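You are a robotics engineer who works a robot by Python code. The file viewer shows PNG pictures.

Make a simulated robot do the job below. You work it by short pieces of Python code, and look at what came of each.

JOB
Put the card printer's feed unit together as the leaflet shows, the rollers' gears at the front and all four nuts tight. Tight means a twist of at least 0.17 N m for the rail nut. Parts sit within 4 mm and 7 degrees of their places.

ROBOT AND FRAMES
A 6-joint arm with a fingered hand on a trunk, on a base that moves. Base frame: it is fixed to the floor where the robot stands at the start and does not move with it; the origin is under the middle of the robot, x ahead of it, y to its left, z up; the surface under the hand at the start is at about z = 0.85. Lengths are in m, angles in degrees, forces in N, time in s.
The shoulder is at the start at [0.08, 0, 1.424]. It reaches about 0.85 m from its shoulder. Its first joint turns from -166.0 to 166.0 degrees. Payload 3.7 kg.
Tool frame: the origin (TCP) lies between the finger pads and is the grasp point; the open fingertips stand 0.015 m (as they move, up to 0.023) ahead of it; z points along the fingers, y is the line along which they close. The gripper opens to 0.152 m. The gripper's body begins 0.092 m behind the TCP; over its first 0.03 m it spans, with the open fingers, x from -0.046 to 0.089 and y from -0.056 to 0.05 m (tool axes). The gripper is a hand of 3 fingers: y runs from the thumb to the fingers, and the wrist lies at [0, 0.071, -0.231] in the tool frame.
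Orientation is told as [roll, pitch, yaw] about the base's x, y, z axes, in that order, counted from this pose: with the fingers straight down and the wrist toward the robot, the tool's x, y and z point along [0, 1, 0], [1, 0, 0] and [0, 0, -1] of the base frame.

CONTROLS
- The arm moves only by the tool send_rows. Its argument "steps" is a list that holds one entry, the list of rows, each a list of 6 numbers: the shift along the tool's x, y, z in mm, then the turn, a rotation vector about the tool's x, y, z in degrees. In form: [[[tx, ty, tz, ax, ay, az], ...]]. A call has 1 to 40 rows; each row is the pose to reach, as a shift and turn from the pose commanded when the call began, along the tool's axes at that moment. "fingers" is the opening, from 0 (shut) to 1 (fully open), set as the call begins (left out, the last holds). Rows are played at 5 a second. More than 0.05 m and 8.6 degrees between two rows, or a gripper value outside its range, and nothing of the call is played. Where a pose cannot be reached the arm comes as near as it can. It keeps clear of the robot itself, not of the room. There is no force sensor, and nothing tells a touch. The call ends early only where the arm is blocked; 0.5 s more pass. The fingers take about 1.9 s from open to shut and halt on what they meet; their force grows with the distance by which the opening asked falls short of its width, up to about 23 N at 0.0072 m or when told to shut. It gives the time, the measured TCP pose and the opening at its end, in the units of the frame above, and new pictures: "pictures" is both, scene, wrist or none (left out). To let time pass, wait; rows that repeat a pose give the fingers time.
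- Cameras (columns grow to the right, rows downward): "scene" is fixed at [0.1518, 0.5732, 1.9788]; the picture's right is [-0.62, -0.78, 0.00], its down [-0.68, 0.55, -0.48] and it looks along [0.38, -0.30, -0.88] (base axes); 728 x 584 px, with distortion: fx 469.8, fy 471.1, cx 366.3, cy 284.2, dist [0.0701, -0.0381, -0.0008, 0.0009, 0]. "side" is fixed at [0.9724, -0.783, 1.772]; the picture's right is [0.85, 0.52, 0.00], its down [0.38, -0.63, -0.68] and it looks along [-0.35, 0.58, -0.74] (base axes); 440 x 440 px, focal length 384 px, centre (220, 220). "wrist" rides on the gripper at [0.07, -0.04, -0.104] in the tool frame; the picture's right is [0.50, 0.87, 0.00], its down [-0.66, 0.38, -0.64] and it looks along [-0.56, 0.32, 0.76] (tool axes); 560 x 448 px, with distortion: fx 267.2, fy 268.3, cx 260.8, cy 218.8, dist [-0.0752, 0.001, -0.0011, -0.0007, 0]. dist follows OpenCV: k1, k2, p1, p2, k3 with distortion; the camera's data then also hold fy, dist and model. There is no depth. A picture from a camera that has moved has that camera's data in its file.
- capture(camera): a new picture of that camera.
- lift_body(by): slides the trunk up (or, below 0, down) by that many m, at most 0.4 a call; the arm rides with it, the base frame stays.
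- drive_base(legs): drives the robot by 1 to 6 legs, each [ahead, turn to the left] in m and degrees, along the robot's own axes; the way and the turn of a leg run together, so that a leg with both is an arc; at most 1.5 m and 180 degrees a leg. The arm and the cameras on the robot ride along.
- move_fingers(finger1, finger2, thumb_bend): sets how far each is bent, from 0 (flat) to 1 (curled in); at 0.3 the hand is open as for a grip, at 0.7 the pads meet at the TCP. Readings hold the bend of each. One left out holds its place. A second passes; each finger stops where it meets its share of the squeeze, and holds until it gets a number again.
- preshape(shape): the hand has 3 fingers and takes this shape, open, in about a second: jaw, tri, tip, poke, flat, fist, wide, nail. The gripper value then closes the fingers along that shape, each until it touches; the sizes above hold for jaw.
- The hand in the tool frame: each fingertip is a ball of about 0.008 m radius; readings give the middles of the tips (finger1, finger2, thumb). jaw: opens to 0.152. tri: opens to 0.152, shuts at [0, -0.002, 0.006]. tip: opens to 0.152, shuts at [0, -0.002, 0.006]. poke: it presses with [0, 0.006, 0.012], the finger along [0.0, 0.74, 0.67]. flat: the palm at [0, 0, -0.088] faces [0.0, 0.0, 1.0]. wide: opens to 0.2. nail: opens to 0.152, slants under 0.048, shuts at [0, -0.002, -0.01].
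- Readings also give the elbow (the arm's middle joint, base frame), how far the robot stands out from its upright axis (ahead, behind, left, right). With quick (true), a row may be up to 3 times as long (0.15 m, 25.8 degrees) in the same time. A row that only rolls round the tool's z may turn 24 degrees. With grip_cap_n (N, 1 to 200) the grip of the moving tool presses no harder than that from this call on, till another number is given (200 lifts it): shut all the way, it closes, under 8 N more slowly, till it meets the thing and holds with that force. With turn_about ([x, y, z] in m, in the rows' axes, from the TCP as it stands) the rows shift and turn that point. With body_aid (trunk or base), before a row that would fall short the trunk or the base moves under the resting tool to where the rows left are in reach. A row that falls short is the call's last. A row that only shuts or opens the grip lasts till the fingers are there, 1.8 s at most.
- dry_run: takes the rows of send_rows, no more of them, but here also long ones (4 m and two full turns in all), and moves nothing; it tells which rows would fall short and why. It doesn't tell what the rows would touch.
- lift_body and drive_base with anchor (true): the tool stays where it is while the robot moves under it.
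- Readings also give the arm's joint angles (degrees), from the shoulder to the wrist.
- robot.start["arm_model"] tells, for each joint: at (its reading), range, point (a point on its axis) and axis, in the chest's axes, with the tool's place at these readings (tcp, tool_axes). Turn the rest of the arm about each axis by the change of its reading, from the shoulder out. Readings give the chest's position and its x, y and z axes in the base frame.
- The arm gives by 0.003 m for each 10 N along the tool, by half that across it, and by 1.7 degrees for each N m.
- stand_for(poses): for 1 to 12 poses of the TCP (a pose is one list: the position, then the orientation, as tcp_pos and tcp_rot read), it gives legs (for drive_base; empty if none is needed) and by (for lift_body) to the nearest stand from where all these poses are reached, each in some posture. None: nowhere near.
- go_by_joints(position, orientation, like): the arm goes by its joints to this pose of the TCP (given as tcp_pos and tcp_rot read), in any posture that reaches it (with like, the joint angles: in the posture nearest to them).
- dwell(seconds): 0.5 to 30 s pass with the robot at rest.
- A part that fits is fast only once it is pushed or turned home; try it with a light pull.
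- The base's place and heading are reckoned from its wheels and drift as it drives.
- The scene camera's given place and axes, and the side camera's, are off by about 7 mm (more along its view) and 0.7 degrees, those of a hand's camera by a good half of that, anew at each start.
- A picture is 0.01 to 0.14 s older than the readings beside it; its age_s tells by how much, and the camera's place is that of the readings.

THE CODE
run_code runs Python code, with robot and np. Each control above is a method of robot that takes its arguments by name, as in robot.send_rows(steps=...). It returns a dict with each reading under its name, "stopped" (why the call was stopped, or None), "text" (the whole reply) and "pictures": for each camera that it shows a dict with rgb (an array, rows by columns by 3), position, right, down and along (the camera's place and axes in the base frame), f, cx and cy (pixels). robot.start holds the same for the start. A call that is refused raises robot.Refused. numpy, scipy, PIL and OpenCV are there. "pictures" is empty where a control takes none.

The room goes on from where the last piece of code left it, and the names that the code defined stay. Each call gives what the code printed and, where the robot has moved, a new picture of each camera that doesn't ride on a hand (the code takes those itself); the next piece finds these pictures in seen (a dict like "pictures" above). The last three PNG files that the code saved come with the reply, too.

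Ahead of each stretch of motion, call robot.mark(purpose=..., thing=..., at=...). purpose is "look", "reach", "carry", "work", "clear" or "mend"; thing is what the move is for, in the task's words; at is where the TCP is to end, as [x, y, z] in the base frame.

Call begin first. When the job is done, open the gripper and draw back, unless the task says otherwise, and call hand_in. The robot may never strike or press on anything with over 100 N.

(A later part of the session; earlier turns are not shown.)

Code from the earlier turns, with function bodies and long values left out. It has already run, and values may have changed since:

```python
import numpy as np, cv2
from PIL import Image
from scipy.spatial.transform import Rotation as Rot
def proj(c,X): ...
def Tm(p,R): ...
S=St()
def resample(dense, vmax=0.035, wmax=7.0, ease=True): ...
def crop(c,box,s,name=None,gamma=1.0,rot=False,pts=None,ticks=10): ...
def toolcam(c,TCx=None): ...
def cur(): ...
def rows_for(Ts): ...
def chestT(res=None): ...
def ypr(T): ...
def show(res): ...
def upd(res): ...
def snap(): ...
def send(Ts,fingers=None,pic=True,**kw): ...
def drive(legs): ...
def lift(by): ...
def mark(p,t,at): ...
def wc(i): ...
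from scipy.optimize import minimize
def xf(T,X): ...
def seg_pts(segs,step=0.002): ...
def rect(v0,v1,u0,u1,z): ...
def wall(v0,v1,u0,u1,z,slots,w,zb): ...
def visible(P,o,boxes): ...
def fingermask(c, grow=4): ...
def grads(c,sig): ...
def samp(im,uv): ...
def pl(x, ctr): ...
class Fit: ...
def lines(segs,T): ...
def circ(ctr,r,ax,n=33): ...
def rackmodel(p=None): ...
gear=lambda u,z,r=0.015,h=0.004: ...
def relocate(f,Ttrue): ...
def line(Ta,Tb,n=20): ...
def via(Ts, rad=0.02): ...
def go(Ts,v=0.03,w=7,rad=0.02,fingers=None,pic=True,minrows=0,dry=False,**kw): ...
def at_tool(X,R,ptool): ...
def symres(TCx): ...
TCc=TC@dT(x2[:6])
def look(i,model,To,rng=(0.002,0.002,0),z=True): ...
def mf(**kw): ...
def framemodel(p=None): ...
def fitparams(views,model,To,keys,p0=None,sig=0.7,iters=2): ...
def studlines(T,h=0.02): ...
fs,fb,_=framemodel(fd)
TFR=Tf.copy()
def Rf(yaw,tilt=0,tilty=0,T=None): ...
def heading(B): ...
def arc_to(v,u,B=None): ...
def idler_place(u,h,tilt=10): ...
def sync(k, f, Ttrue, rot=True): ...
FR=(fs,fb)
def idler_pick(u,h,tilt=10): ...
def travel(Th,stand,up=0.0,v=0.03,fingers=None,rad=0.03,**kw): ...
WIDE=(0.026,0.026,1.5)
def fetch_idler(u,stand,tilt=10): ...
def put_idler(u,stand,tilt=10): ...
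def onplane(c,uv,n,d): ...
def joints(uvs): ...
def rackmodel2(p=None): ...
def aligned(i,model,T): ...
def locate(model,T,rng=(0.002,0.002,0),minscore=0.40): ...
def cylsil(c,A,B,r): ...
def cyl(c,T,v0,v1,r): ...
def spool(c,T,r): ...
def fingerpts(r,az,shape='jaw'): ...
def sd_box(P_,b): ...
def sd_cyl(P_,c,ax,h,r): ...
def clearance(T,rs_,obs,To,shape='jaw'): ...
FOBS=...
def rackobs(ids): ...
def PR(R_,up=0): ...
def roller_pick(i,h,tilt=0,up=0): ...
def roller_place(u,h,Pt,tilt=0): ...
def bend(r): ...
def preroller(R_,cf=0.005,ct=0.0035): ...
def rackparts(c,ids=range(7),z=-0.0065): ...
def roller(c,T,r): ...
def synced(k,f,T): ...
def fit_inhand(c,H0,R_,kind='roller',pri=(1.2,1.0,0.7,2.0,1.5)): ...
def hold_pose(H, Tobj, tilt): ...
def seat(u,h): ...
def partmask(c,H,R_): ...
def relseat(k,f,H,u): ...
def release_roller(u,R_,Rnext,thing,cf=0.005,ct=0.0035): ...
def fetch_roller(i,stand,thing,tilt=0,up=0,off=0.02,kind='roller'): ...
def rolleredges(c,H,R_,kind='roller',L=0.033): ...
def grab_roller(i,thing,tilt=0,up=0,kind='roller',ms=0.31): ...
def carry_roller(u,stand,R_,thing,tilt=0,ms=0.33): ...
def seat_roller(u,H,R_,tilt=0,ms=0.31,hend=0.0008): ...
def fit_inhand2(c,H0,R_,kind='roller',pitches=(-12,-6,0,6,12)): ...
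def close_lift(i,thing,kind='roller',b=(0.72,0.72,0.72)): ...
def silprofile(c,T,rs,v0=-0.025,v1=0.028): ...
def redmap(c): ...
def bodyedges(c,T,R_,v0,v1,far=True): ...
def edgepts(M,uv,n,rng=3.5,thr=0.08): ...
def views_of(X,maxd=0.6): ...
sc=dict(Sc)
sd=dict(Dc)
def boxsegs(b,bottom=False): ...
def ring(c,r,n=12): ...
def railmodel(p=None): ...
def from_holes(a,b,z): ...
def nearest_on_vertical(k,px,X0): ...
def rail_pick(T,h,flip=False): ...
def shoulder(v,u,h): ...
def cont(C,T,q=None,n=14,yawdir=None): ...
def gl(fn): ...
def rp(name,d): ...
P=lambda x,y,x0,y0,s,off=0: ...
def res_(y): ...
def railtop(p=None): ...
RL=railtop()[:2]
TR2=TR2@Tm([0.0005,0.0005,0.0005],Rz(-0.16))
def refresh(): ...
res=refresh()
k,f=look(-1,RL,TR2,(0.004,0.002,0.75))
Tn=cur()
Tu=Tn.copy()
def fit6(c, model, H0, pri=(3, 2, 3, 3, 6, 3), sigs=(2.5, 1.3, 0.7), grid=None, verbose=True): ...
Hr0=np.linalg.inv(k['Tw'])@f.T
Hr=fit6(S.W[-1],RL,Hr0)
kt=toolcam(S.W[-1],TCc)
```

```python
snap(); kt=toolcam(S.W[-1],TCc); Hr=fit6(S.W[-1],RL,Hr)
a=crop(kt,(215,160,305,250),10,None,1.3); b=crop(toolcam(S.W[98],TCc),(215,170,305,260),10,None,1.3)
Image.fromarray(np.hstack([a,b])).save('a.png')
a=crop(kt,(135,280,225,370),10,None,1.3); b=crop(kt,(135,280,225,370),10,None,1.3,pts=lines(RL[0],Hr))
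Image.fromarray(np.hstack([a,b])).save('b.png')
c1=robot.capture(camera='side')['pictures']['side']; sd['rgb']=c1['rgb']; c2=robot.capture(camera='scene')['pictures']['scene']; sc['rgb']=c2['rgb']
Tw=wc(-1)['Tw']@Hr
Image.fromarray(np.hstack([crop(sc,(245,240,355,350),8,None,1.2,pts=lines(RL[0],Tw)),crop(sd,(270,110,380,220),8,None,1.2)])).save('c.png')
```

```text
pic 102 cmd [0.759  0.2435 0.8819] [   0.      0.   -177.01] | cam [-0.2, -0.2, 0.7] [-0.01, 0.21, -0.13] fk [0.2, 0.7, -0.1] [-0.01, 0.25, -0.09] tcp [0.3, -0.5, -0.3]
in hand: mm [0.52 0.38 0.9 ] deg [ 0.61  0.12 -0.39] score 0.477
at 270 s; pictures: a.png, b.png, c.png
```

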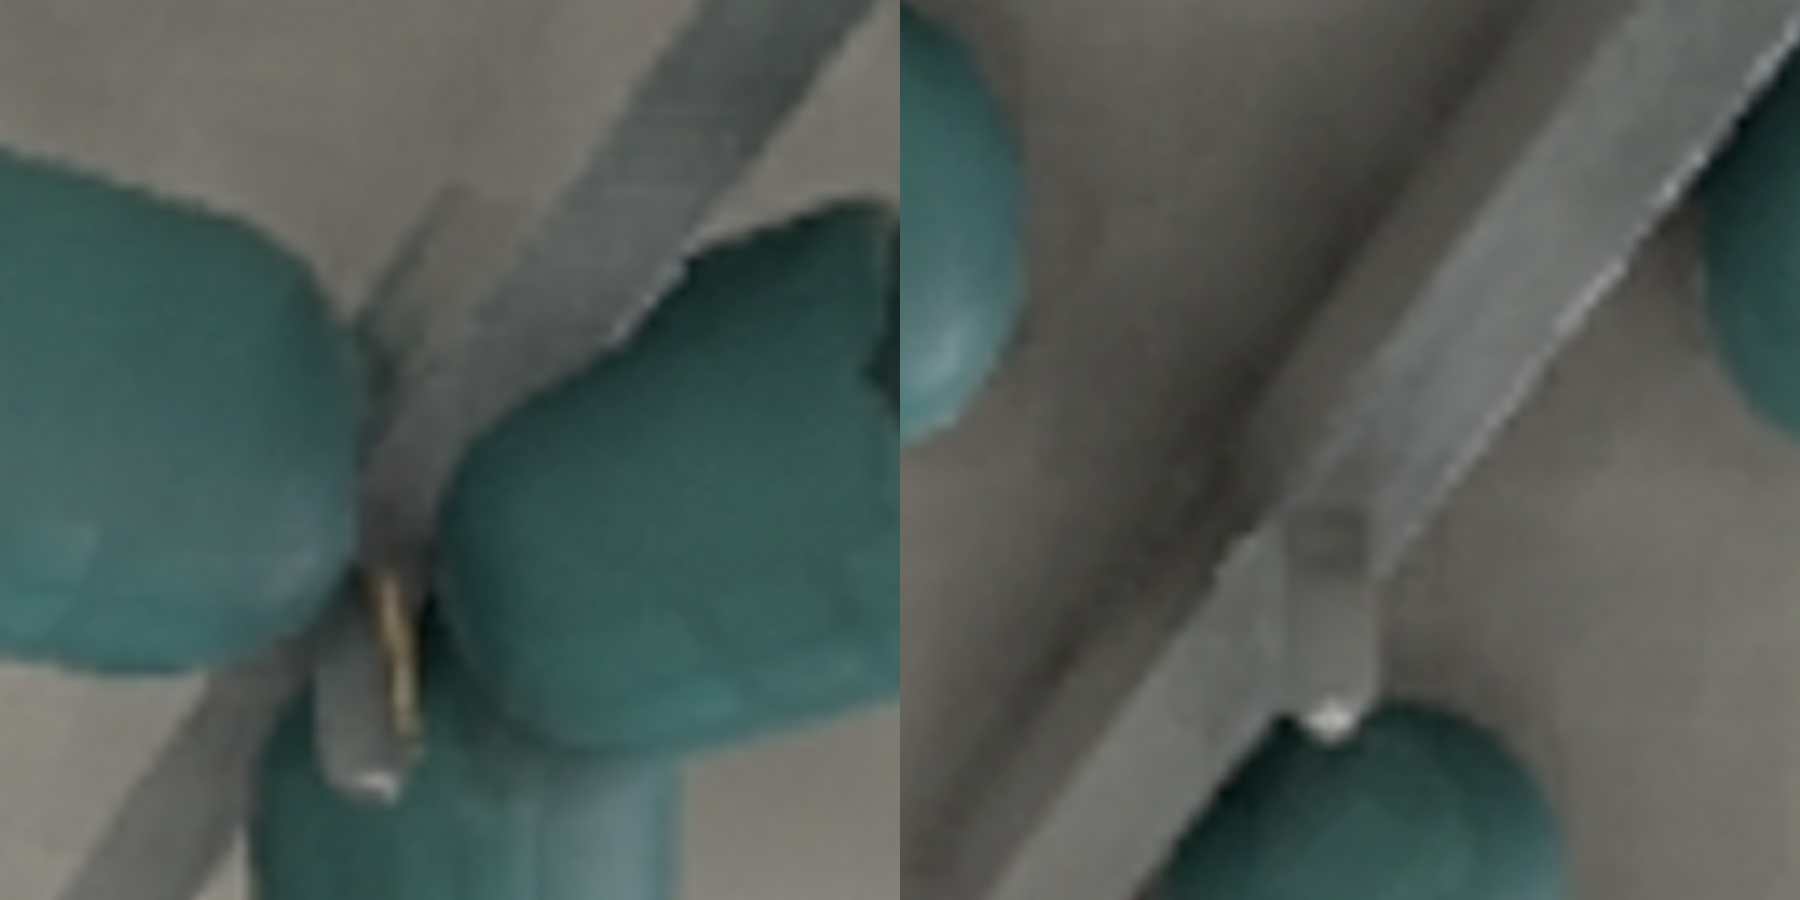

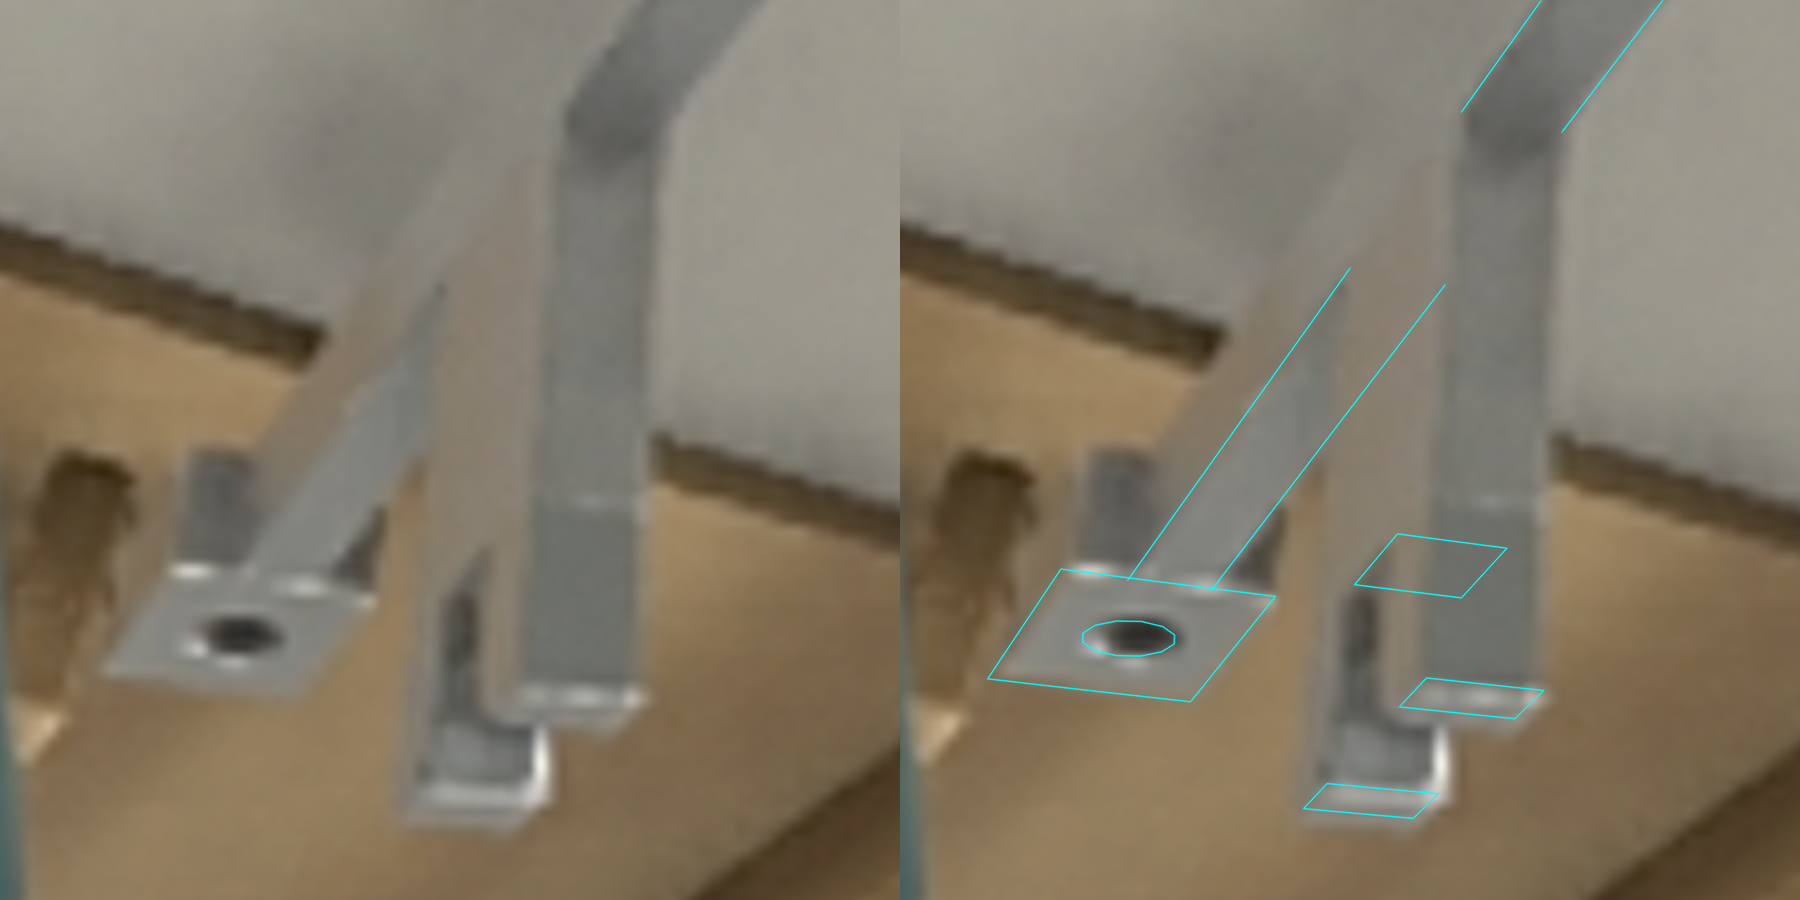

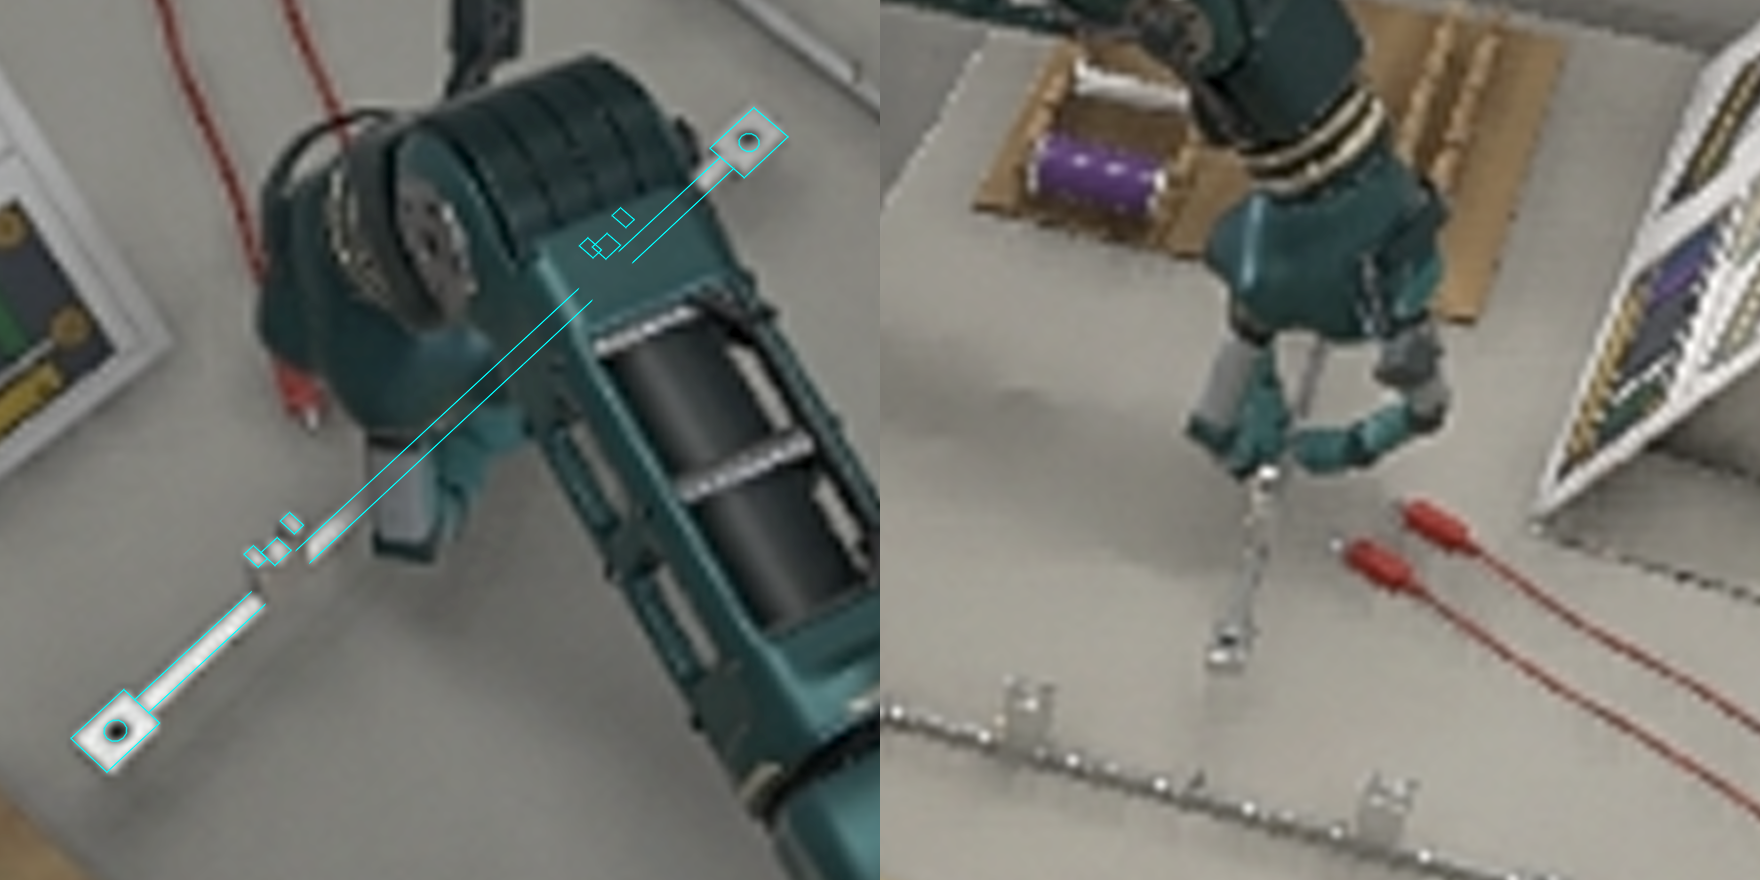

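```python
def boxmask(c,H,boxes,grow=3):
    kt=toolcam(c,TCc); m=np.zeros(c['rgb'].shape[:2],np.uint8)
    for b in boxes:
        nu=max(1,int((b[3]-b[2])/0.02)); us=np.linspace(b[2],b[3],nu+1)
        for ua,ub in zip(us[:-1],us[1:]):
            P_=xf(H,np.array([[x,y,z] for x in b[:2] for y in (ua,ub) for z in b[4:]])); D=P_-kt['position']
            if (D@kt['along']/np.linalg.norm(D,axis=1)).min()<0.5: continue
            cv2.fillConvexPoly(m,cv2.convexHull(np.round(proj(kt,P_)).astype(np.int32)),1)
    c['extra']=cv2.dilate(m,np.ones((2*grow+1,)*2,np.uint8))>0
def rseat(sv,h,pitch=0): return TFR@Tm([sv*0.038,0,h],Rot.from_euler('x',pitch,degrees=True).as_matrix())
def holes_rel(Tw,H,sv,To=None):
    D=np.linalg.inv((TFR if To is None else To)@Tm([sv*0.038,0,0],np.eye(3)))@Tw@H
    e=(xf(D,np.array([[0,0.145,0],[0,-0.145,0]]))-[[0,0.145,0],[0,-0.145,0]])*1e3
    print('hole bottoms rel studs: left',np.round(e[0],1),'right',np.round(e[1],1),'roll',round(np.degrees(np.arctan2(D[0,2],D[2,2])),1)); return e
OBS=FOBS+[('roller',np.array([0,u_,-0.0065]),0,0.033,r_) for u_,r_ in [(0.112,0.0085),(0.056,0.0083),(0,0.012),(-0.056,0.0083),(-0.112,0.009)]]+[('gear',np.array([-0.049,u_,-0.0065]),0,0.004,0.015) for u_ in (0.112,0.056,0,-0.056,-0.112)]
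for h in (0.05,0.01,0.004):
    T=rseat(1,h)@np.linalg.inv(Hr); print(ypr(T),cont(shoulder(0.15,-0.45,86.2),T),clearance(T,(0.008,0.008,0.015),OBS,TFR,'nail'),clearance(T,(0.02,0.02,0.02),OBS,TFR,'nail'))
mark('carry','rail',(rseat(1,0.004)@np.linalg.inv(Hr))[:3,3])
travel(rseat(1,0.055)@np.linalg.inv(Hr),(0.15,-0.45),up=0.045,v=0.02,w=4)
Hr=fit6(S.W[-1],RL,Hr); boxmask(S.W[-1],Hr,RL[1])
k,f=look(-1,FR,TFR,WIDE); holes_rel(k['Tw'],Hr,1,f.T)
crop(k,(0,0,560,448),3,'a.png',1.4,pts=lines(fs,f.T)+studlines(f.T)+lines(RL[0],k['Tw']@Hr));
```

```text
[   0.68   -7.96 -180.23] ([111, 39, 78, 12, -87, 158], 0.0) {'f1': ('roller', 43.5), 'f2': ('roller', 43.4), 'th': ('roller', 42.3)} {'f1': ('roller', 46.4), 'f2': ('roller', 46.0), 'th': ('roller', 43.2)}
[   0.68   -7.96 -180.23] ([111, 37, 73, 12, -80, 156], 0.0) {'f1': ('roller', 4.1), 'f2': ('roller', 4.1), 'th': ('wall', 7.5)} {'f1': ('roller', 9.6), 'f2': ('roller', 9.4), 'th': ('wall', 9.0)}
[   0.68   -7.96 -180.23] ([111, 36, 72, 12, -79, 156], 0.0) {'f1': ('roller', -1.6), 'f2': ('roller', -1.6), 'th': ('wall', 2.4)} {'f1': ('roller', 5.0), 'f2': ('roller', 4.8), 'th': ('wall', 4.9)}
leg [-0.752  0.26 ] heading 86.4
ik worst 0.0000 min [102.  39.  63.  12. -87. 158.] max [111.  39.  78.  14. -64. 160.] end [111.  39.  78.  12. -87. 158.]
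t 272.6 stop None open 0.0075 bend [0.76, 0.75, 0.59] q [110.9, 38.4, 0.0, 79.4, 12.1, -87.4, 158.3] trunk [-0.707, 0.133]
t 277.3 stop None open 0.0074 bend [0.75, 0.75, 0.59] q [110.9, 38.4, 0.0, 79.3, 12.0, -87.4, 158.3] trunk [-0.707, 0.133]
base [ 0.1528 -0.4495  0.    ] 86.14 [0.21, -0.3836, 95.6]
pic 103 cmd [ 0.6411 -0.5789  0.9533] [   0.68   -7.96 -180.51] | cam [1.1, 1.0, -0.2] [-0.33, 0.11, -0.09] fk [1.0, 0.6, 0.5] [-0.4, 0.17, -0.17] tcp [0.5, 1.1, 1.5]
in hand: mm [-0.15 -0.11  0.09] deg [-0.33  0.33  0.24] score 0.55
fit 0.431 median 0.196 dv,du mm [1.7 1.1] yaw -0.22 dz [0.] n [317]
hole bottoms rel studs: left [-0.4 -2.2 54. ] right [-0.2 -2.2 56.5] roll -0.0
at 277 s; pictures: scene, side, a.png
```

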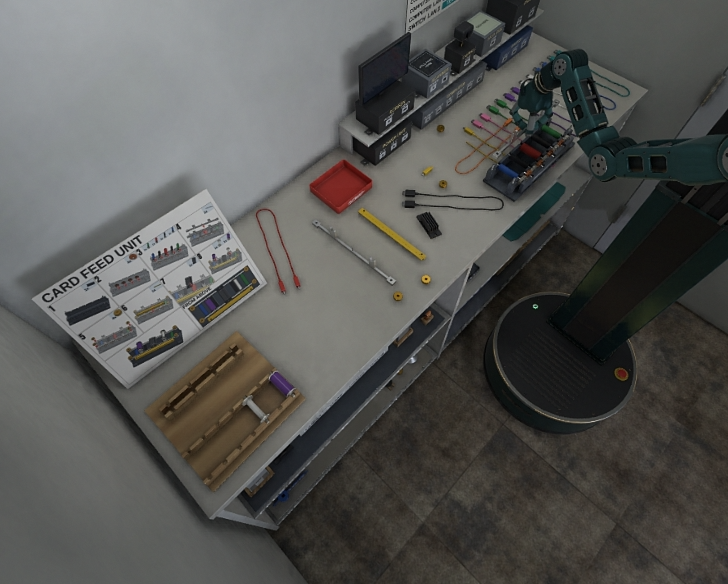

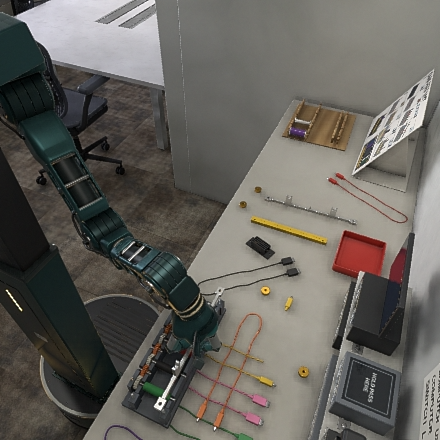

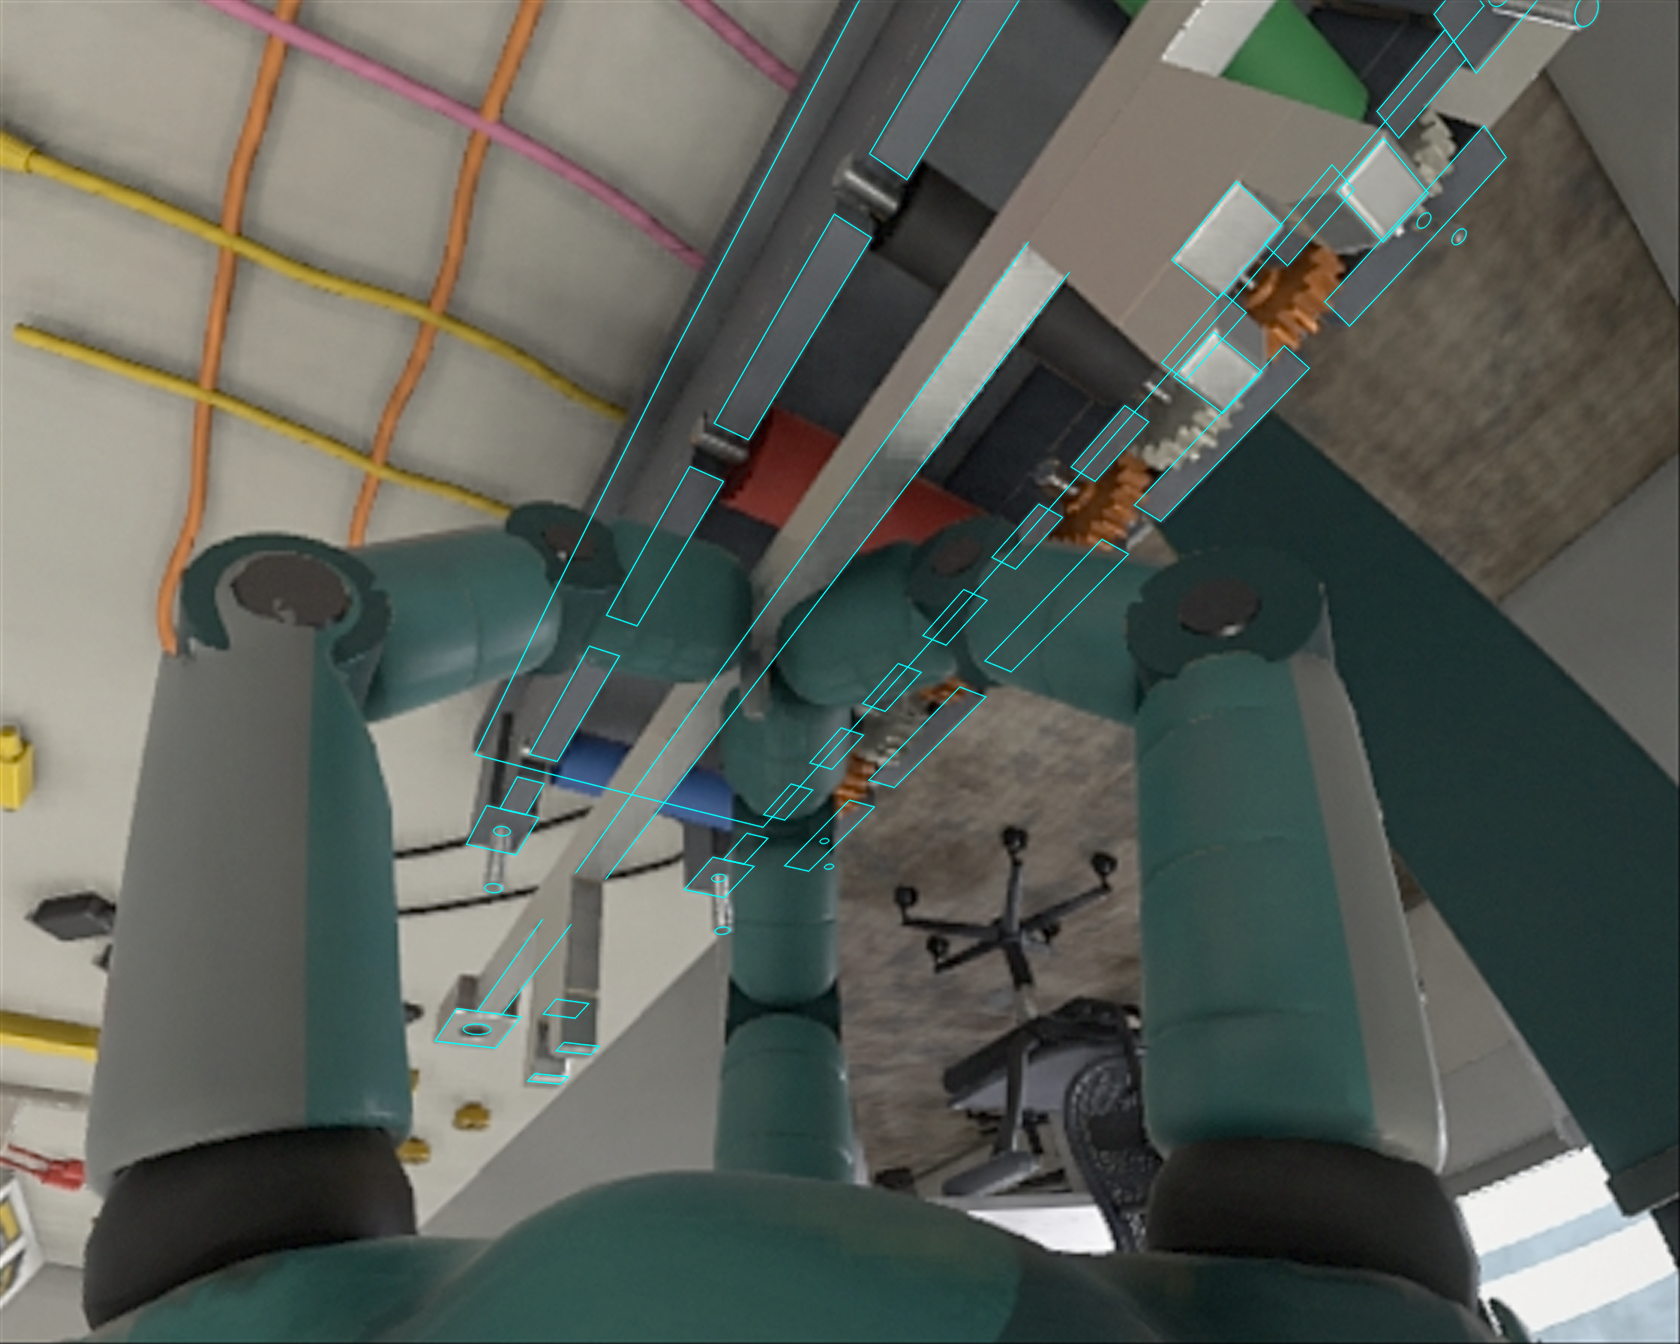

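```python
ims=[]
for j in (83,84,85,86):
    k_,f_=look(j,FR,TFR); k2=synced(k_,f_,TFR); X=xf(TFR,[0.038,0.145,0.01]); uv=proj(k2,X)
    box=(uv[0]-20,uv[1]-32,uv[0]+20,uv[1]+32)
    L=[xf(TFR,circ((0.038,0.145,z),0.003,2)) for z in (0,0.02)]
    ims.append(np.vstack([crop(k2,box,10,None,1.3)[:630,:399],crop(k2,box,10,None,1.3,pts=L)[:630,:399]]))
Image.fromarray(np.hstack(ims)).save('a.png')
k2=synced(k,f,TFR); L=[xf(TFR,circ((sv*0.038,su*0.145,z),0.003,2)) for z in (0,0.02) for sv in(-1,1) for su in (-1,1)]
Image.fromarray(np.hstack([crop(k2,(150,260,260,320),9,None,1.2,pts=L),crop(k2,(470,-10,560,50),9,None,1.2,pts=L)])).save('b.png')
```

```text
fit 0.389 median 0.235 dv,du mm [0.5 0.8] yaw 0.14 dz [0.7] n [574]
fit 0.355 median 0.229 dv,du mm [-0.  0.] yaw -0.01 dz [-0.3] n [553]
fit 0.364 median 0.233 dv,du mm [ 0.9 -0.5] yaw -0.03 dz [0.3] n [476]
fit 0.387 median 0.235 dv,du mm [ 1.1 -0.8] yaw 0.11 dz [0.5] n [606]
at 277 s; pictures: a.png, b.png
```

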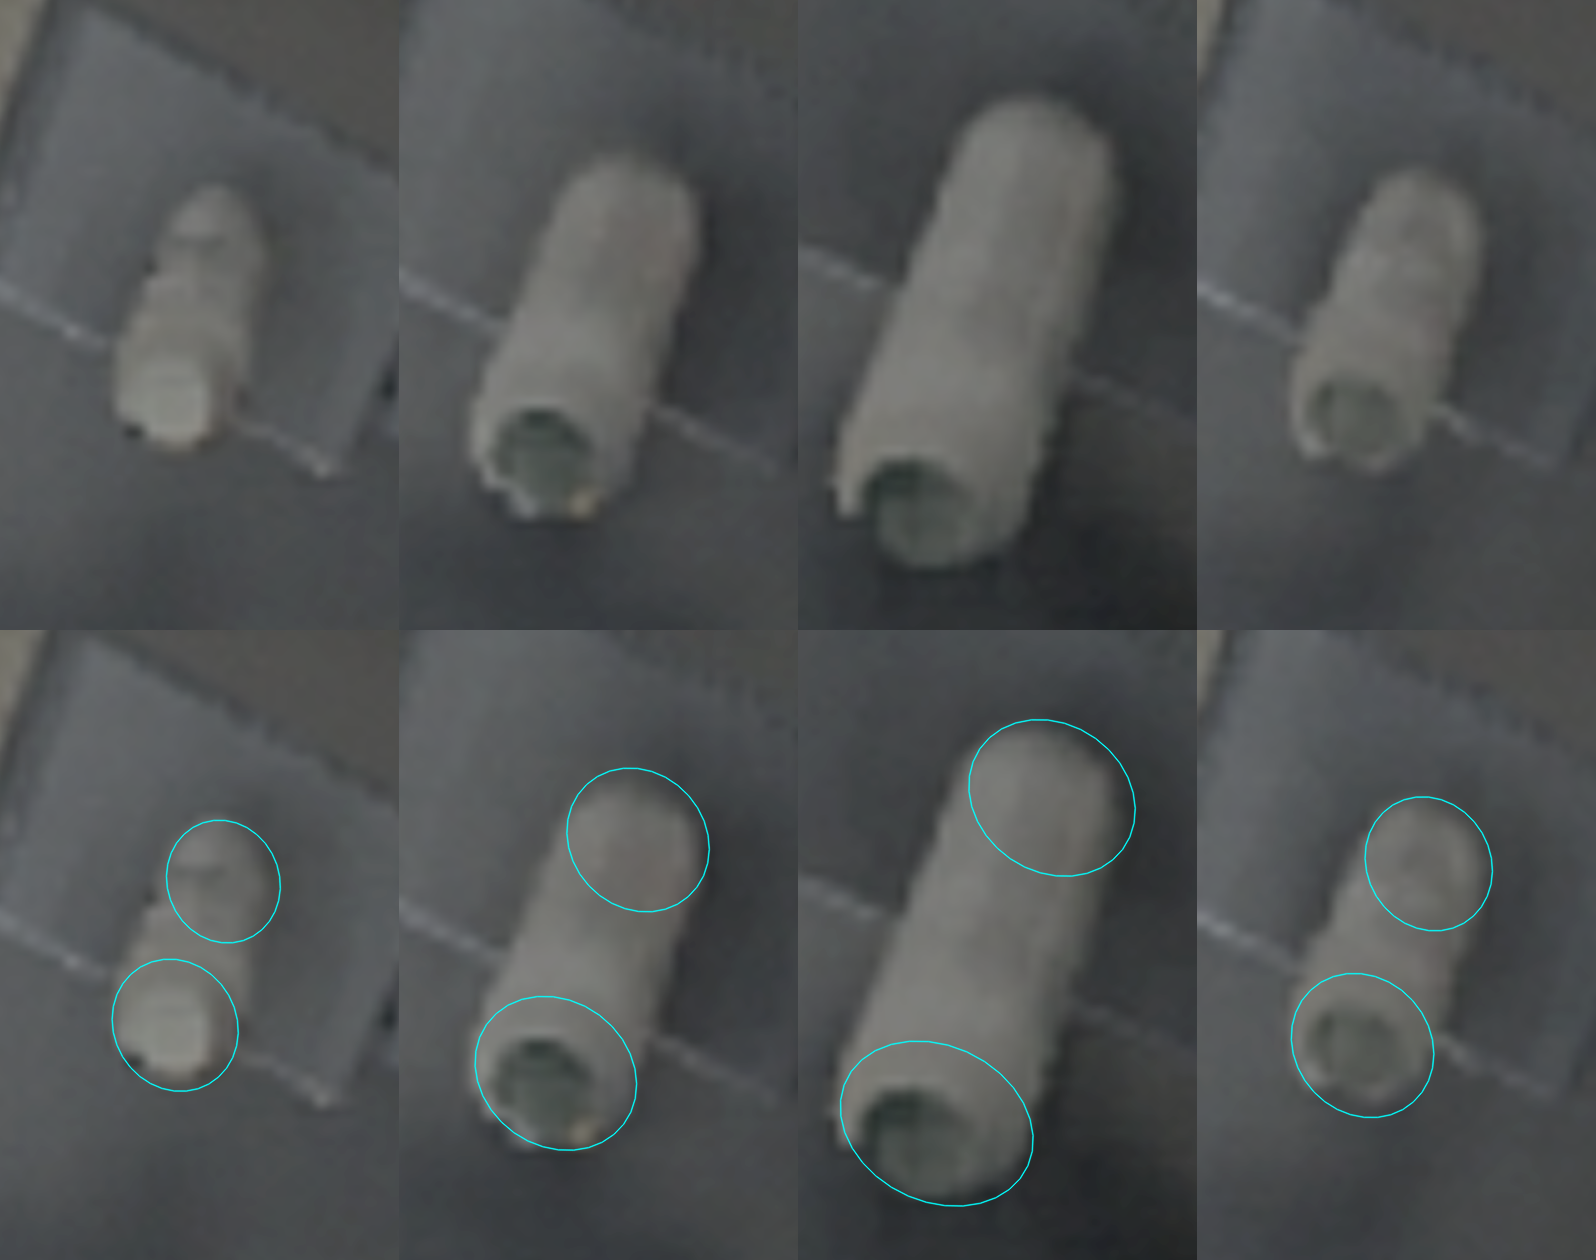

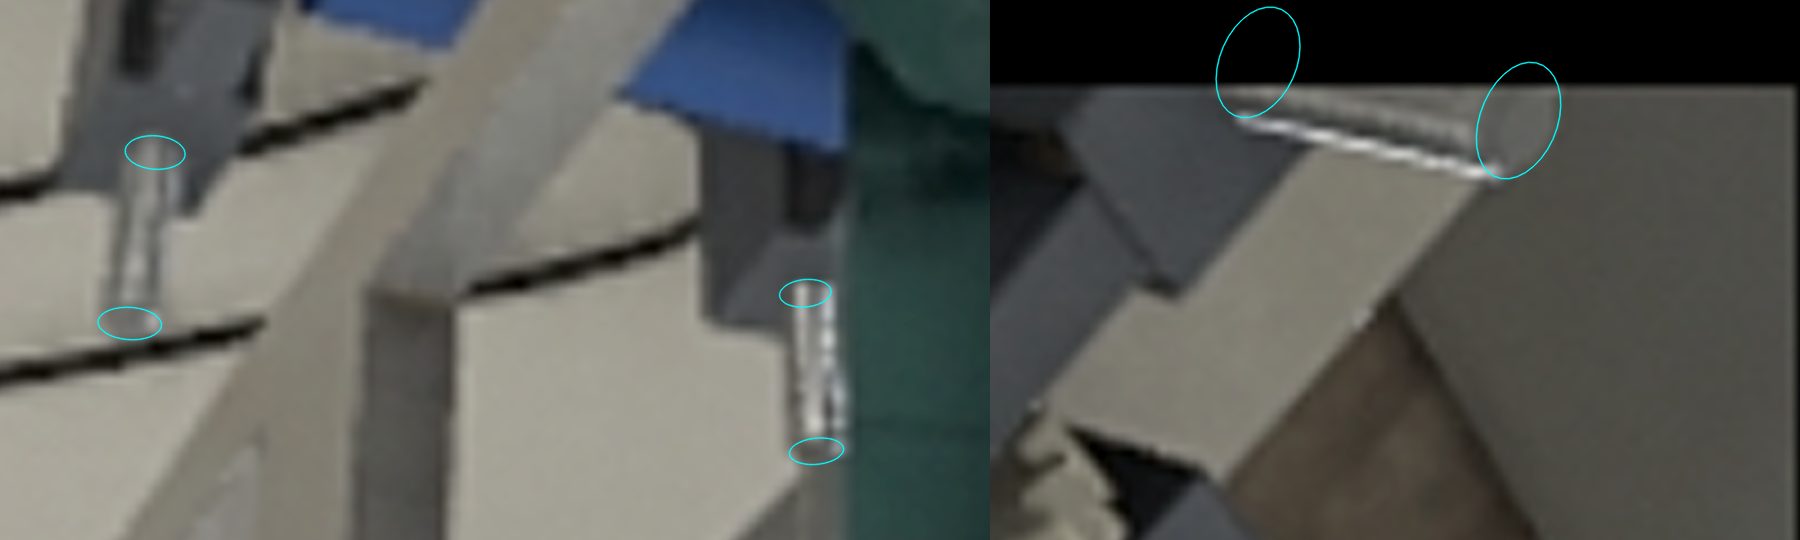

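```python
sync(k,f,TFR)
go([rseat(1,0.04)@np.linalg.inv(Hr),rseat(1,0.0245)@np.linalg.inv(Hr)],v=0.008,w=3,rad=0.005)
def rail_look(sv,name='a.png',dosync=True,ms=0.33):
    global Hr
    Hr=fit6(S.W[-1],RL,Hr,sigs=(1.3,0.7)); boxmask(S.W[-1],Hr,RL[1])
    k,f=look(-1,FR,TFR); e=holes_rel(k['Tw'],Hr,sv,f.T); k2=synced(k,f,TFR)
    L=[xf(TFR,circ((sv*0.038,0.145,z),0.003,2)) for z in (0,0.02)]+[xf(k2['Tw']@Hr,circ((0,0.145,z),0.0035,2)) for z in (0,0.0083)]
    uv=proj(k2,xf(TFR,[sv*0.038,0.145,0.018])); box=(uv[0]-25,uv[1]-30,uv[0]+25,uv[1]+30)
    a=np.hstack([crop(k2,box,12,None,1.2)[:715,:598],crop(k2,box,12,None,1.2,pts=L)[:715,:598]])
    b=crop(k2,(230,0,530,358),2,None,1.4,pts=lines(fs,TFR)+lines(RL[0],k2['Tw']@Hr))[:715]
    Image.fromarray(np.hstack([a,b])).save(name); return k,f,e
k,f,e=rail_look(1)
```

```text
base [ 0.1504 -0.4522  0.    ] 86.36 object seen higher by mm 0.0
sync shift mm [0.7 0.5 0.1] [-0.37  0.14 -0.13]
ik worst 0.0000 min [111.  37.  75.  12. -87. 157.] max [111.  38.  79.  12. -82. 158.] end [111.  37.  75.  12. -82. 157.]
t 279.6 stop None open 0.007 bend [0.75, 0.75, 0.59] q [110.9, 36.8, 0.0, 75.4, 12.7, -82.3, 157.4] trunk [-0.707, 0.133]
pic 104 cmd [ 0.6391 -0.5769  0.9227] [   0.35   -7.63 -180.42] | cam [-0.2, 1.7, -0.6] [-0.03, -0.24, 0.08] fk [1.0, 0.0, 0.3] [-0.02, -0.21, 0.06] tcp [-0.5, 1.4, 1.4]
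in hand: mm [ 0.49 -0.06  0.94] deg [-0.3   0.46  0.15] score 0.603
fit 0.41 median 0.23 dv,du mm [-0.   0.8] yaw 0.17 dz [0.1] n [354]
hole bottoms rel studs: left [-0.  -0.7 25. ] right [ 0.2 -0.7 25.4] roll 0.4
at 280 s; pictures: scene, side, a.png
```

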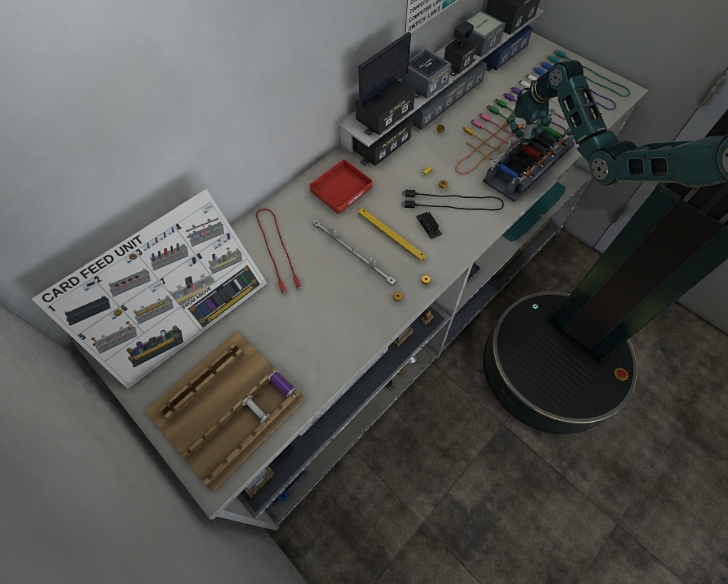

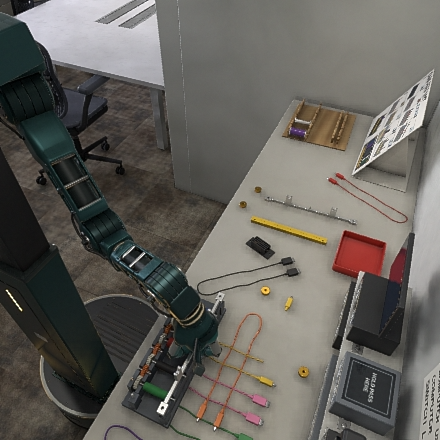

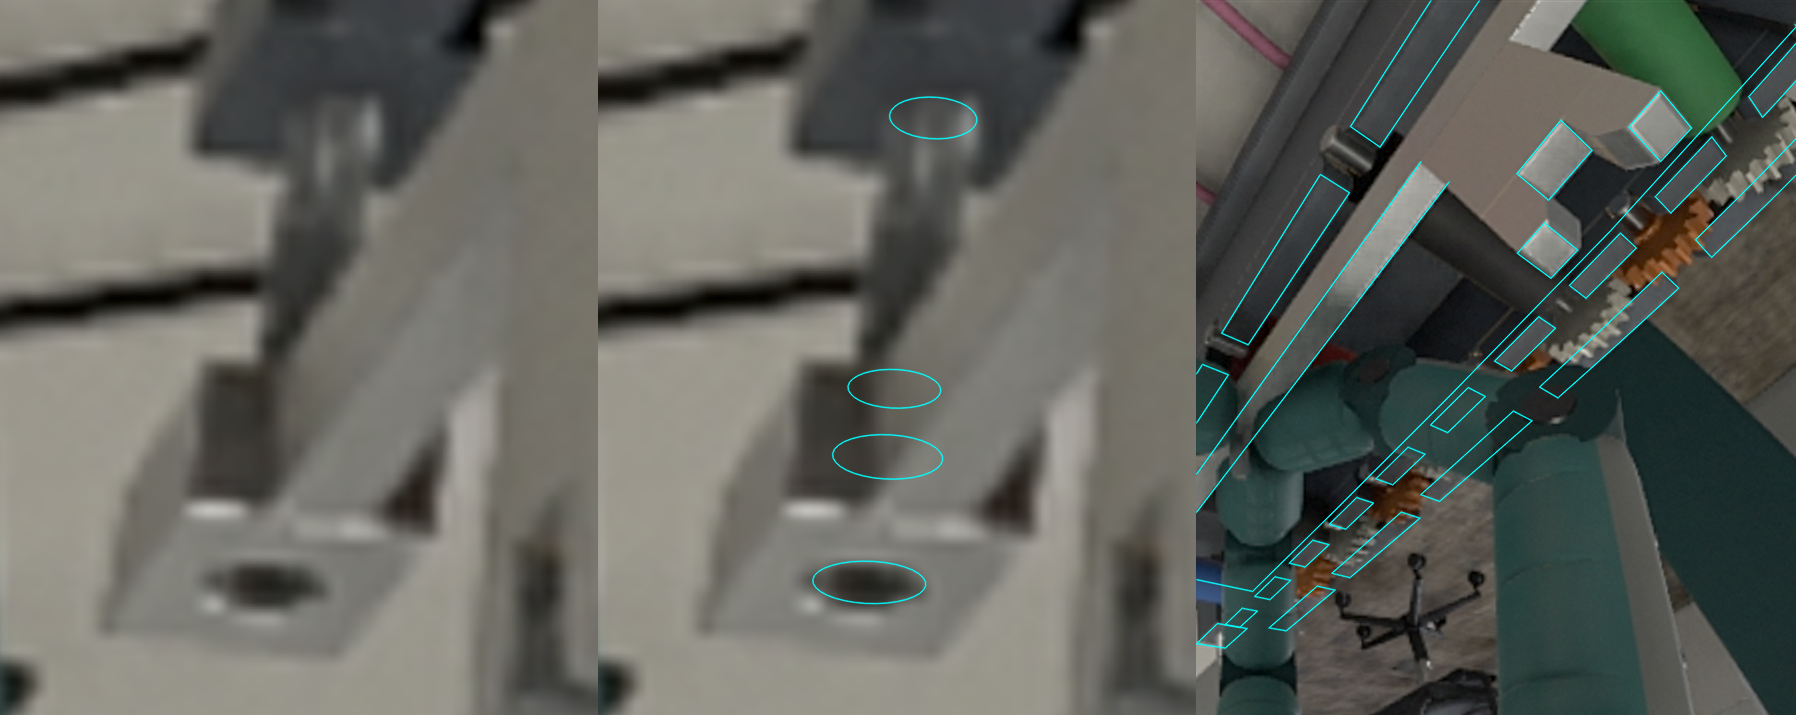

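```python
Tn=cur(); T1=Tn.copy(); T1[:3,3]+=TFR[:3,:3]@np.array([0.0001,0.0006,-0.003]); T2=T1.copy(); T2[2,3]-=0.008
Hprev=Hr.copy()
go([T1,T2],v=0.003,rad=0.001)
k,f,e=rail_look(1); print(S.last['fingertips'])
```

```text
ik worst 0.0000 min [111.  36.  74.  12. -82. 157.] max [111.  37.  75.  13. -80. 157.] end [111.  36.  74.  13. -80. 157.]
t 281.1 stop None open 0.0068 bend [0.75, 0.75, 0.59] q [110.9, 36.4, 0.0, 73.9, 12.8, -80.4, 156.9] trunk [-0.707, 0.133]
pic 105 cmd [ 0.6392 -0.5763  0.9117] [   0.35   -7.63 -180.42] | cam [-1.5, 1.4, 0.9] [0.05, -0.22, 0.12] fk [0.2, -0.4, 1.2] [-0.07, -0.19, 0.13] tcp [-1.0, 0.6, 0.8]
in hand: mm [-0.02 -0.01 -0.14] deg [-0.02 -0.31 -0.13] score 0.611
fit 0.424 median 0.255 dv,du mm [0.2 0.7] yaw 0.17 dz [0.7] n [290]
hole bottoms rel studs: left [ 0.1 -0.7 14. ] right [ 0.1 -0.7 14.6] roll 0.1
[[0.0074, 0.0043, -0.0119], [-0.0061, 0.0042, -0.0094], [0.0004, -0.0147, -0.0102]]
at 281 s; pictures: scene, side, a.png
```

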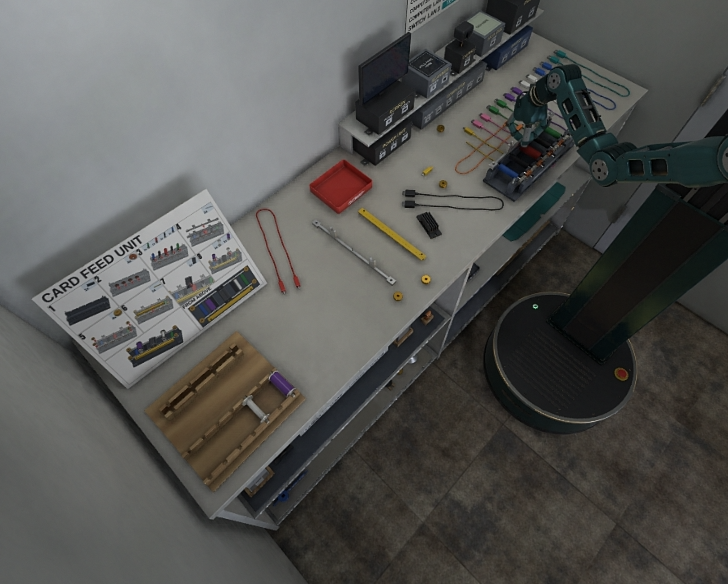

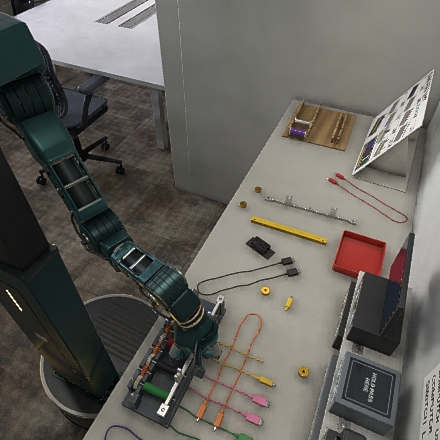

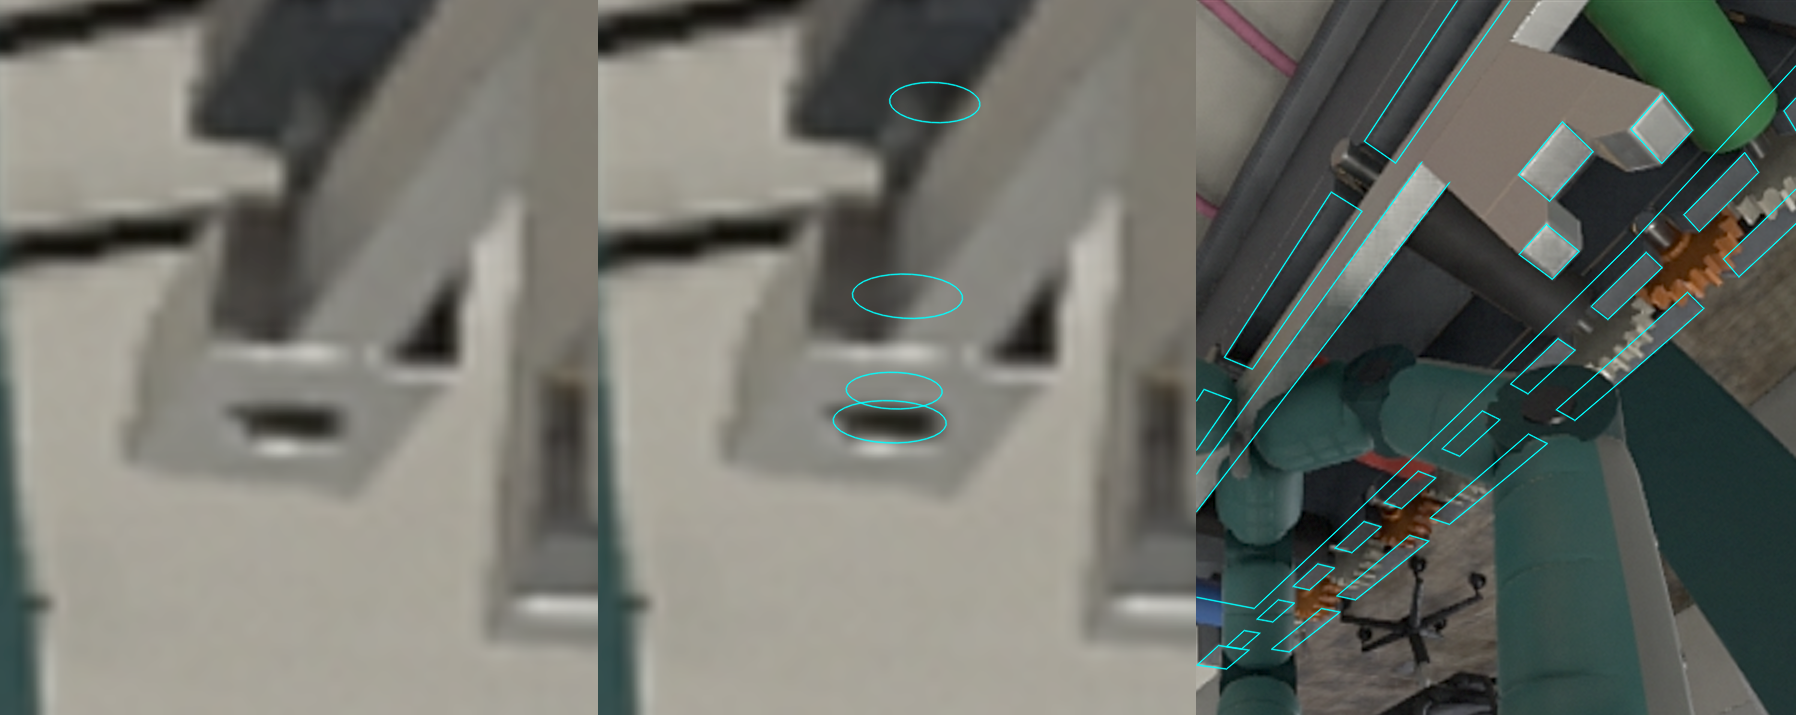

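```python
T2=cur(); T2[2,3]-=0.0103
go([T2],v=0.004)
k,f,e=rail_look(1,'b.png'); print(S.last['fingertips'])
assert max(e[0,2],e[1,2])<6.5
Tn=cur(); Tu=Tn.copy(); Tu[2,3]+=0.05
mark('clear','rail',Tu[:3,3])
send([Tn,Tn,Tn,Tn]+resample(via([Tu]),0.012),fingers=0.237)
k,f=look(-1,FR,TFR); k2=synced(k,f,TFR); f2=Fit([k2],RL[0],RL[1],rseat(1,0)).run((0.002,0.002,0))
crop(k2,(100,0,560,380),3,'a.png',1.3,pts=lines(RL[0],rseat(1,0)));
```

```text
ik worst 0.0000 min [111.  36.  72.  13. -80. 157.] max [111.  36.  74.  13. -78. 157.] end [111.  36.  72.  13. -78. 157.]
t 282.4 stop None open 0.007 bend [0.75, 0.75, 0.59] q [110.9, 36.0, 0.0, 72.5, 12.9, -78.6, 156.5] trunk [-0.707, 0.133]
pic 106 cmd [ 0.6392 -0.5763  0.9014] [   0.35   -7.63 -180.42] | cam [-0.6, 0.3, 2.0] [-0.02, -0.09, 0.13] fk [0.3, -0.5, 1.8] [-0.12, -0.2, 0.12] tcp [-0.5, 0.9, 2.7]
in hand: mm [-0.07 -0.16  0.02] deg [0.25 0.5  0.18] score 0.631
fit 0.444 median 0.283 dv,du mm [-2.8  0.4] yaw 0.12 dz [-2.5] n [262]
hole bottoms rel studs: left [ 2.8 -0.2  8. ] right [ 4.  -0.2  7.6] roll 0.6
[[0.0074, 0.0043, -0.0119], [-0.0064, 0.0038, -0.0104], [0.0004, -0.0147, -0.0102]]
Traceback (most recent call last):
  File "code118", line 4, in <module>
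    assert max(e[0,2],e[1,2])<6.5
           ^^^^^^^^^^^^^^^^^^^^^^
AssertionError
at 282 s; pictures: scene, side, b.png
```

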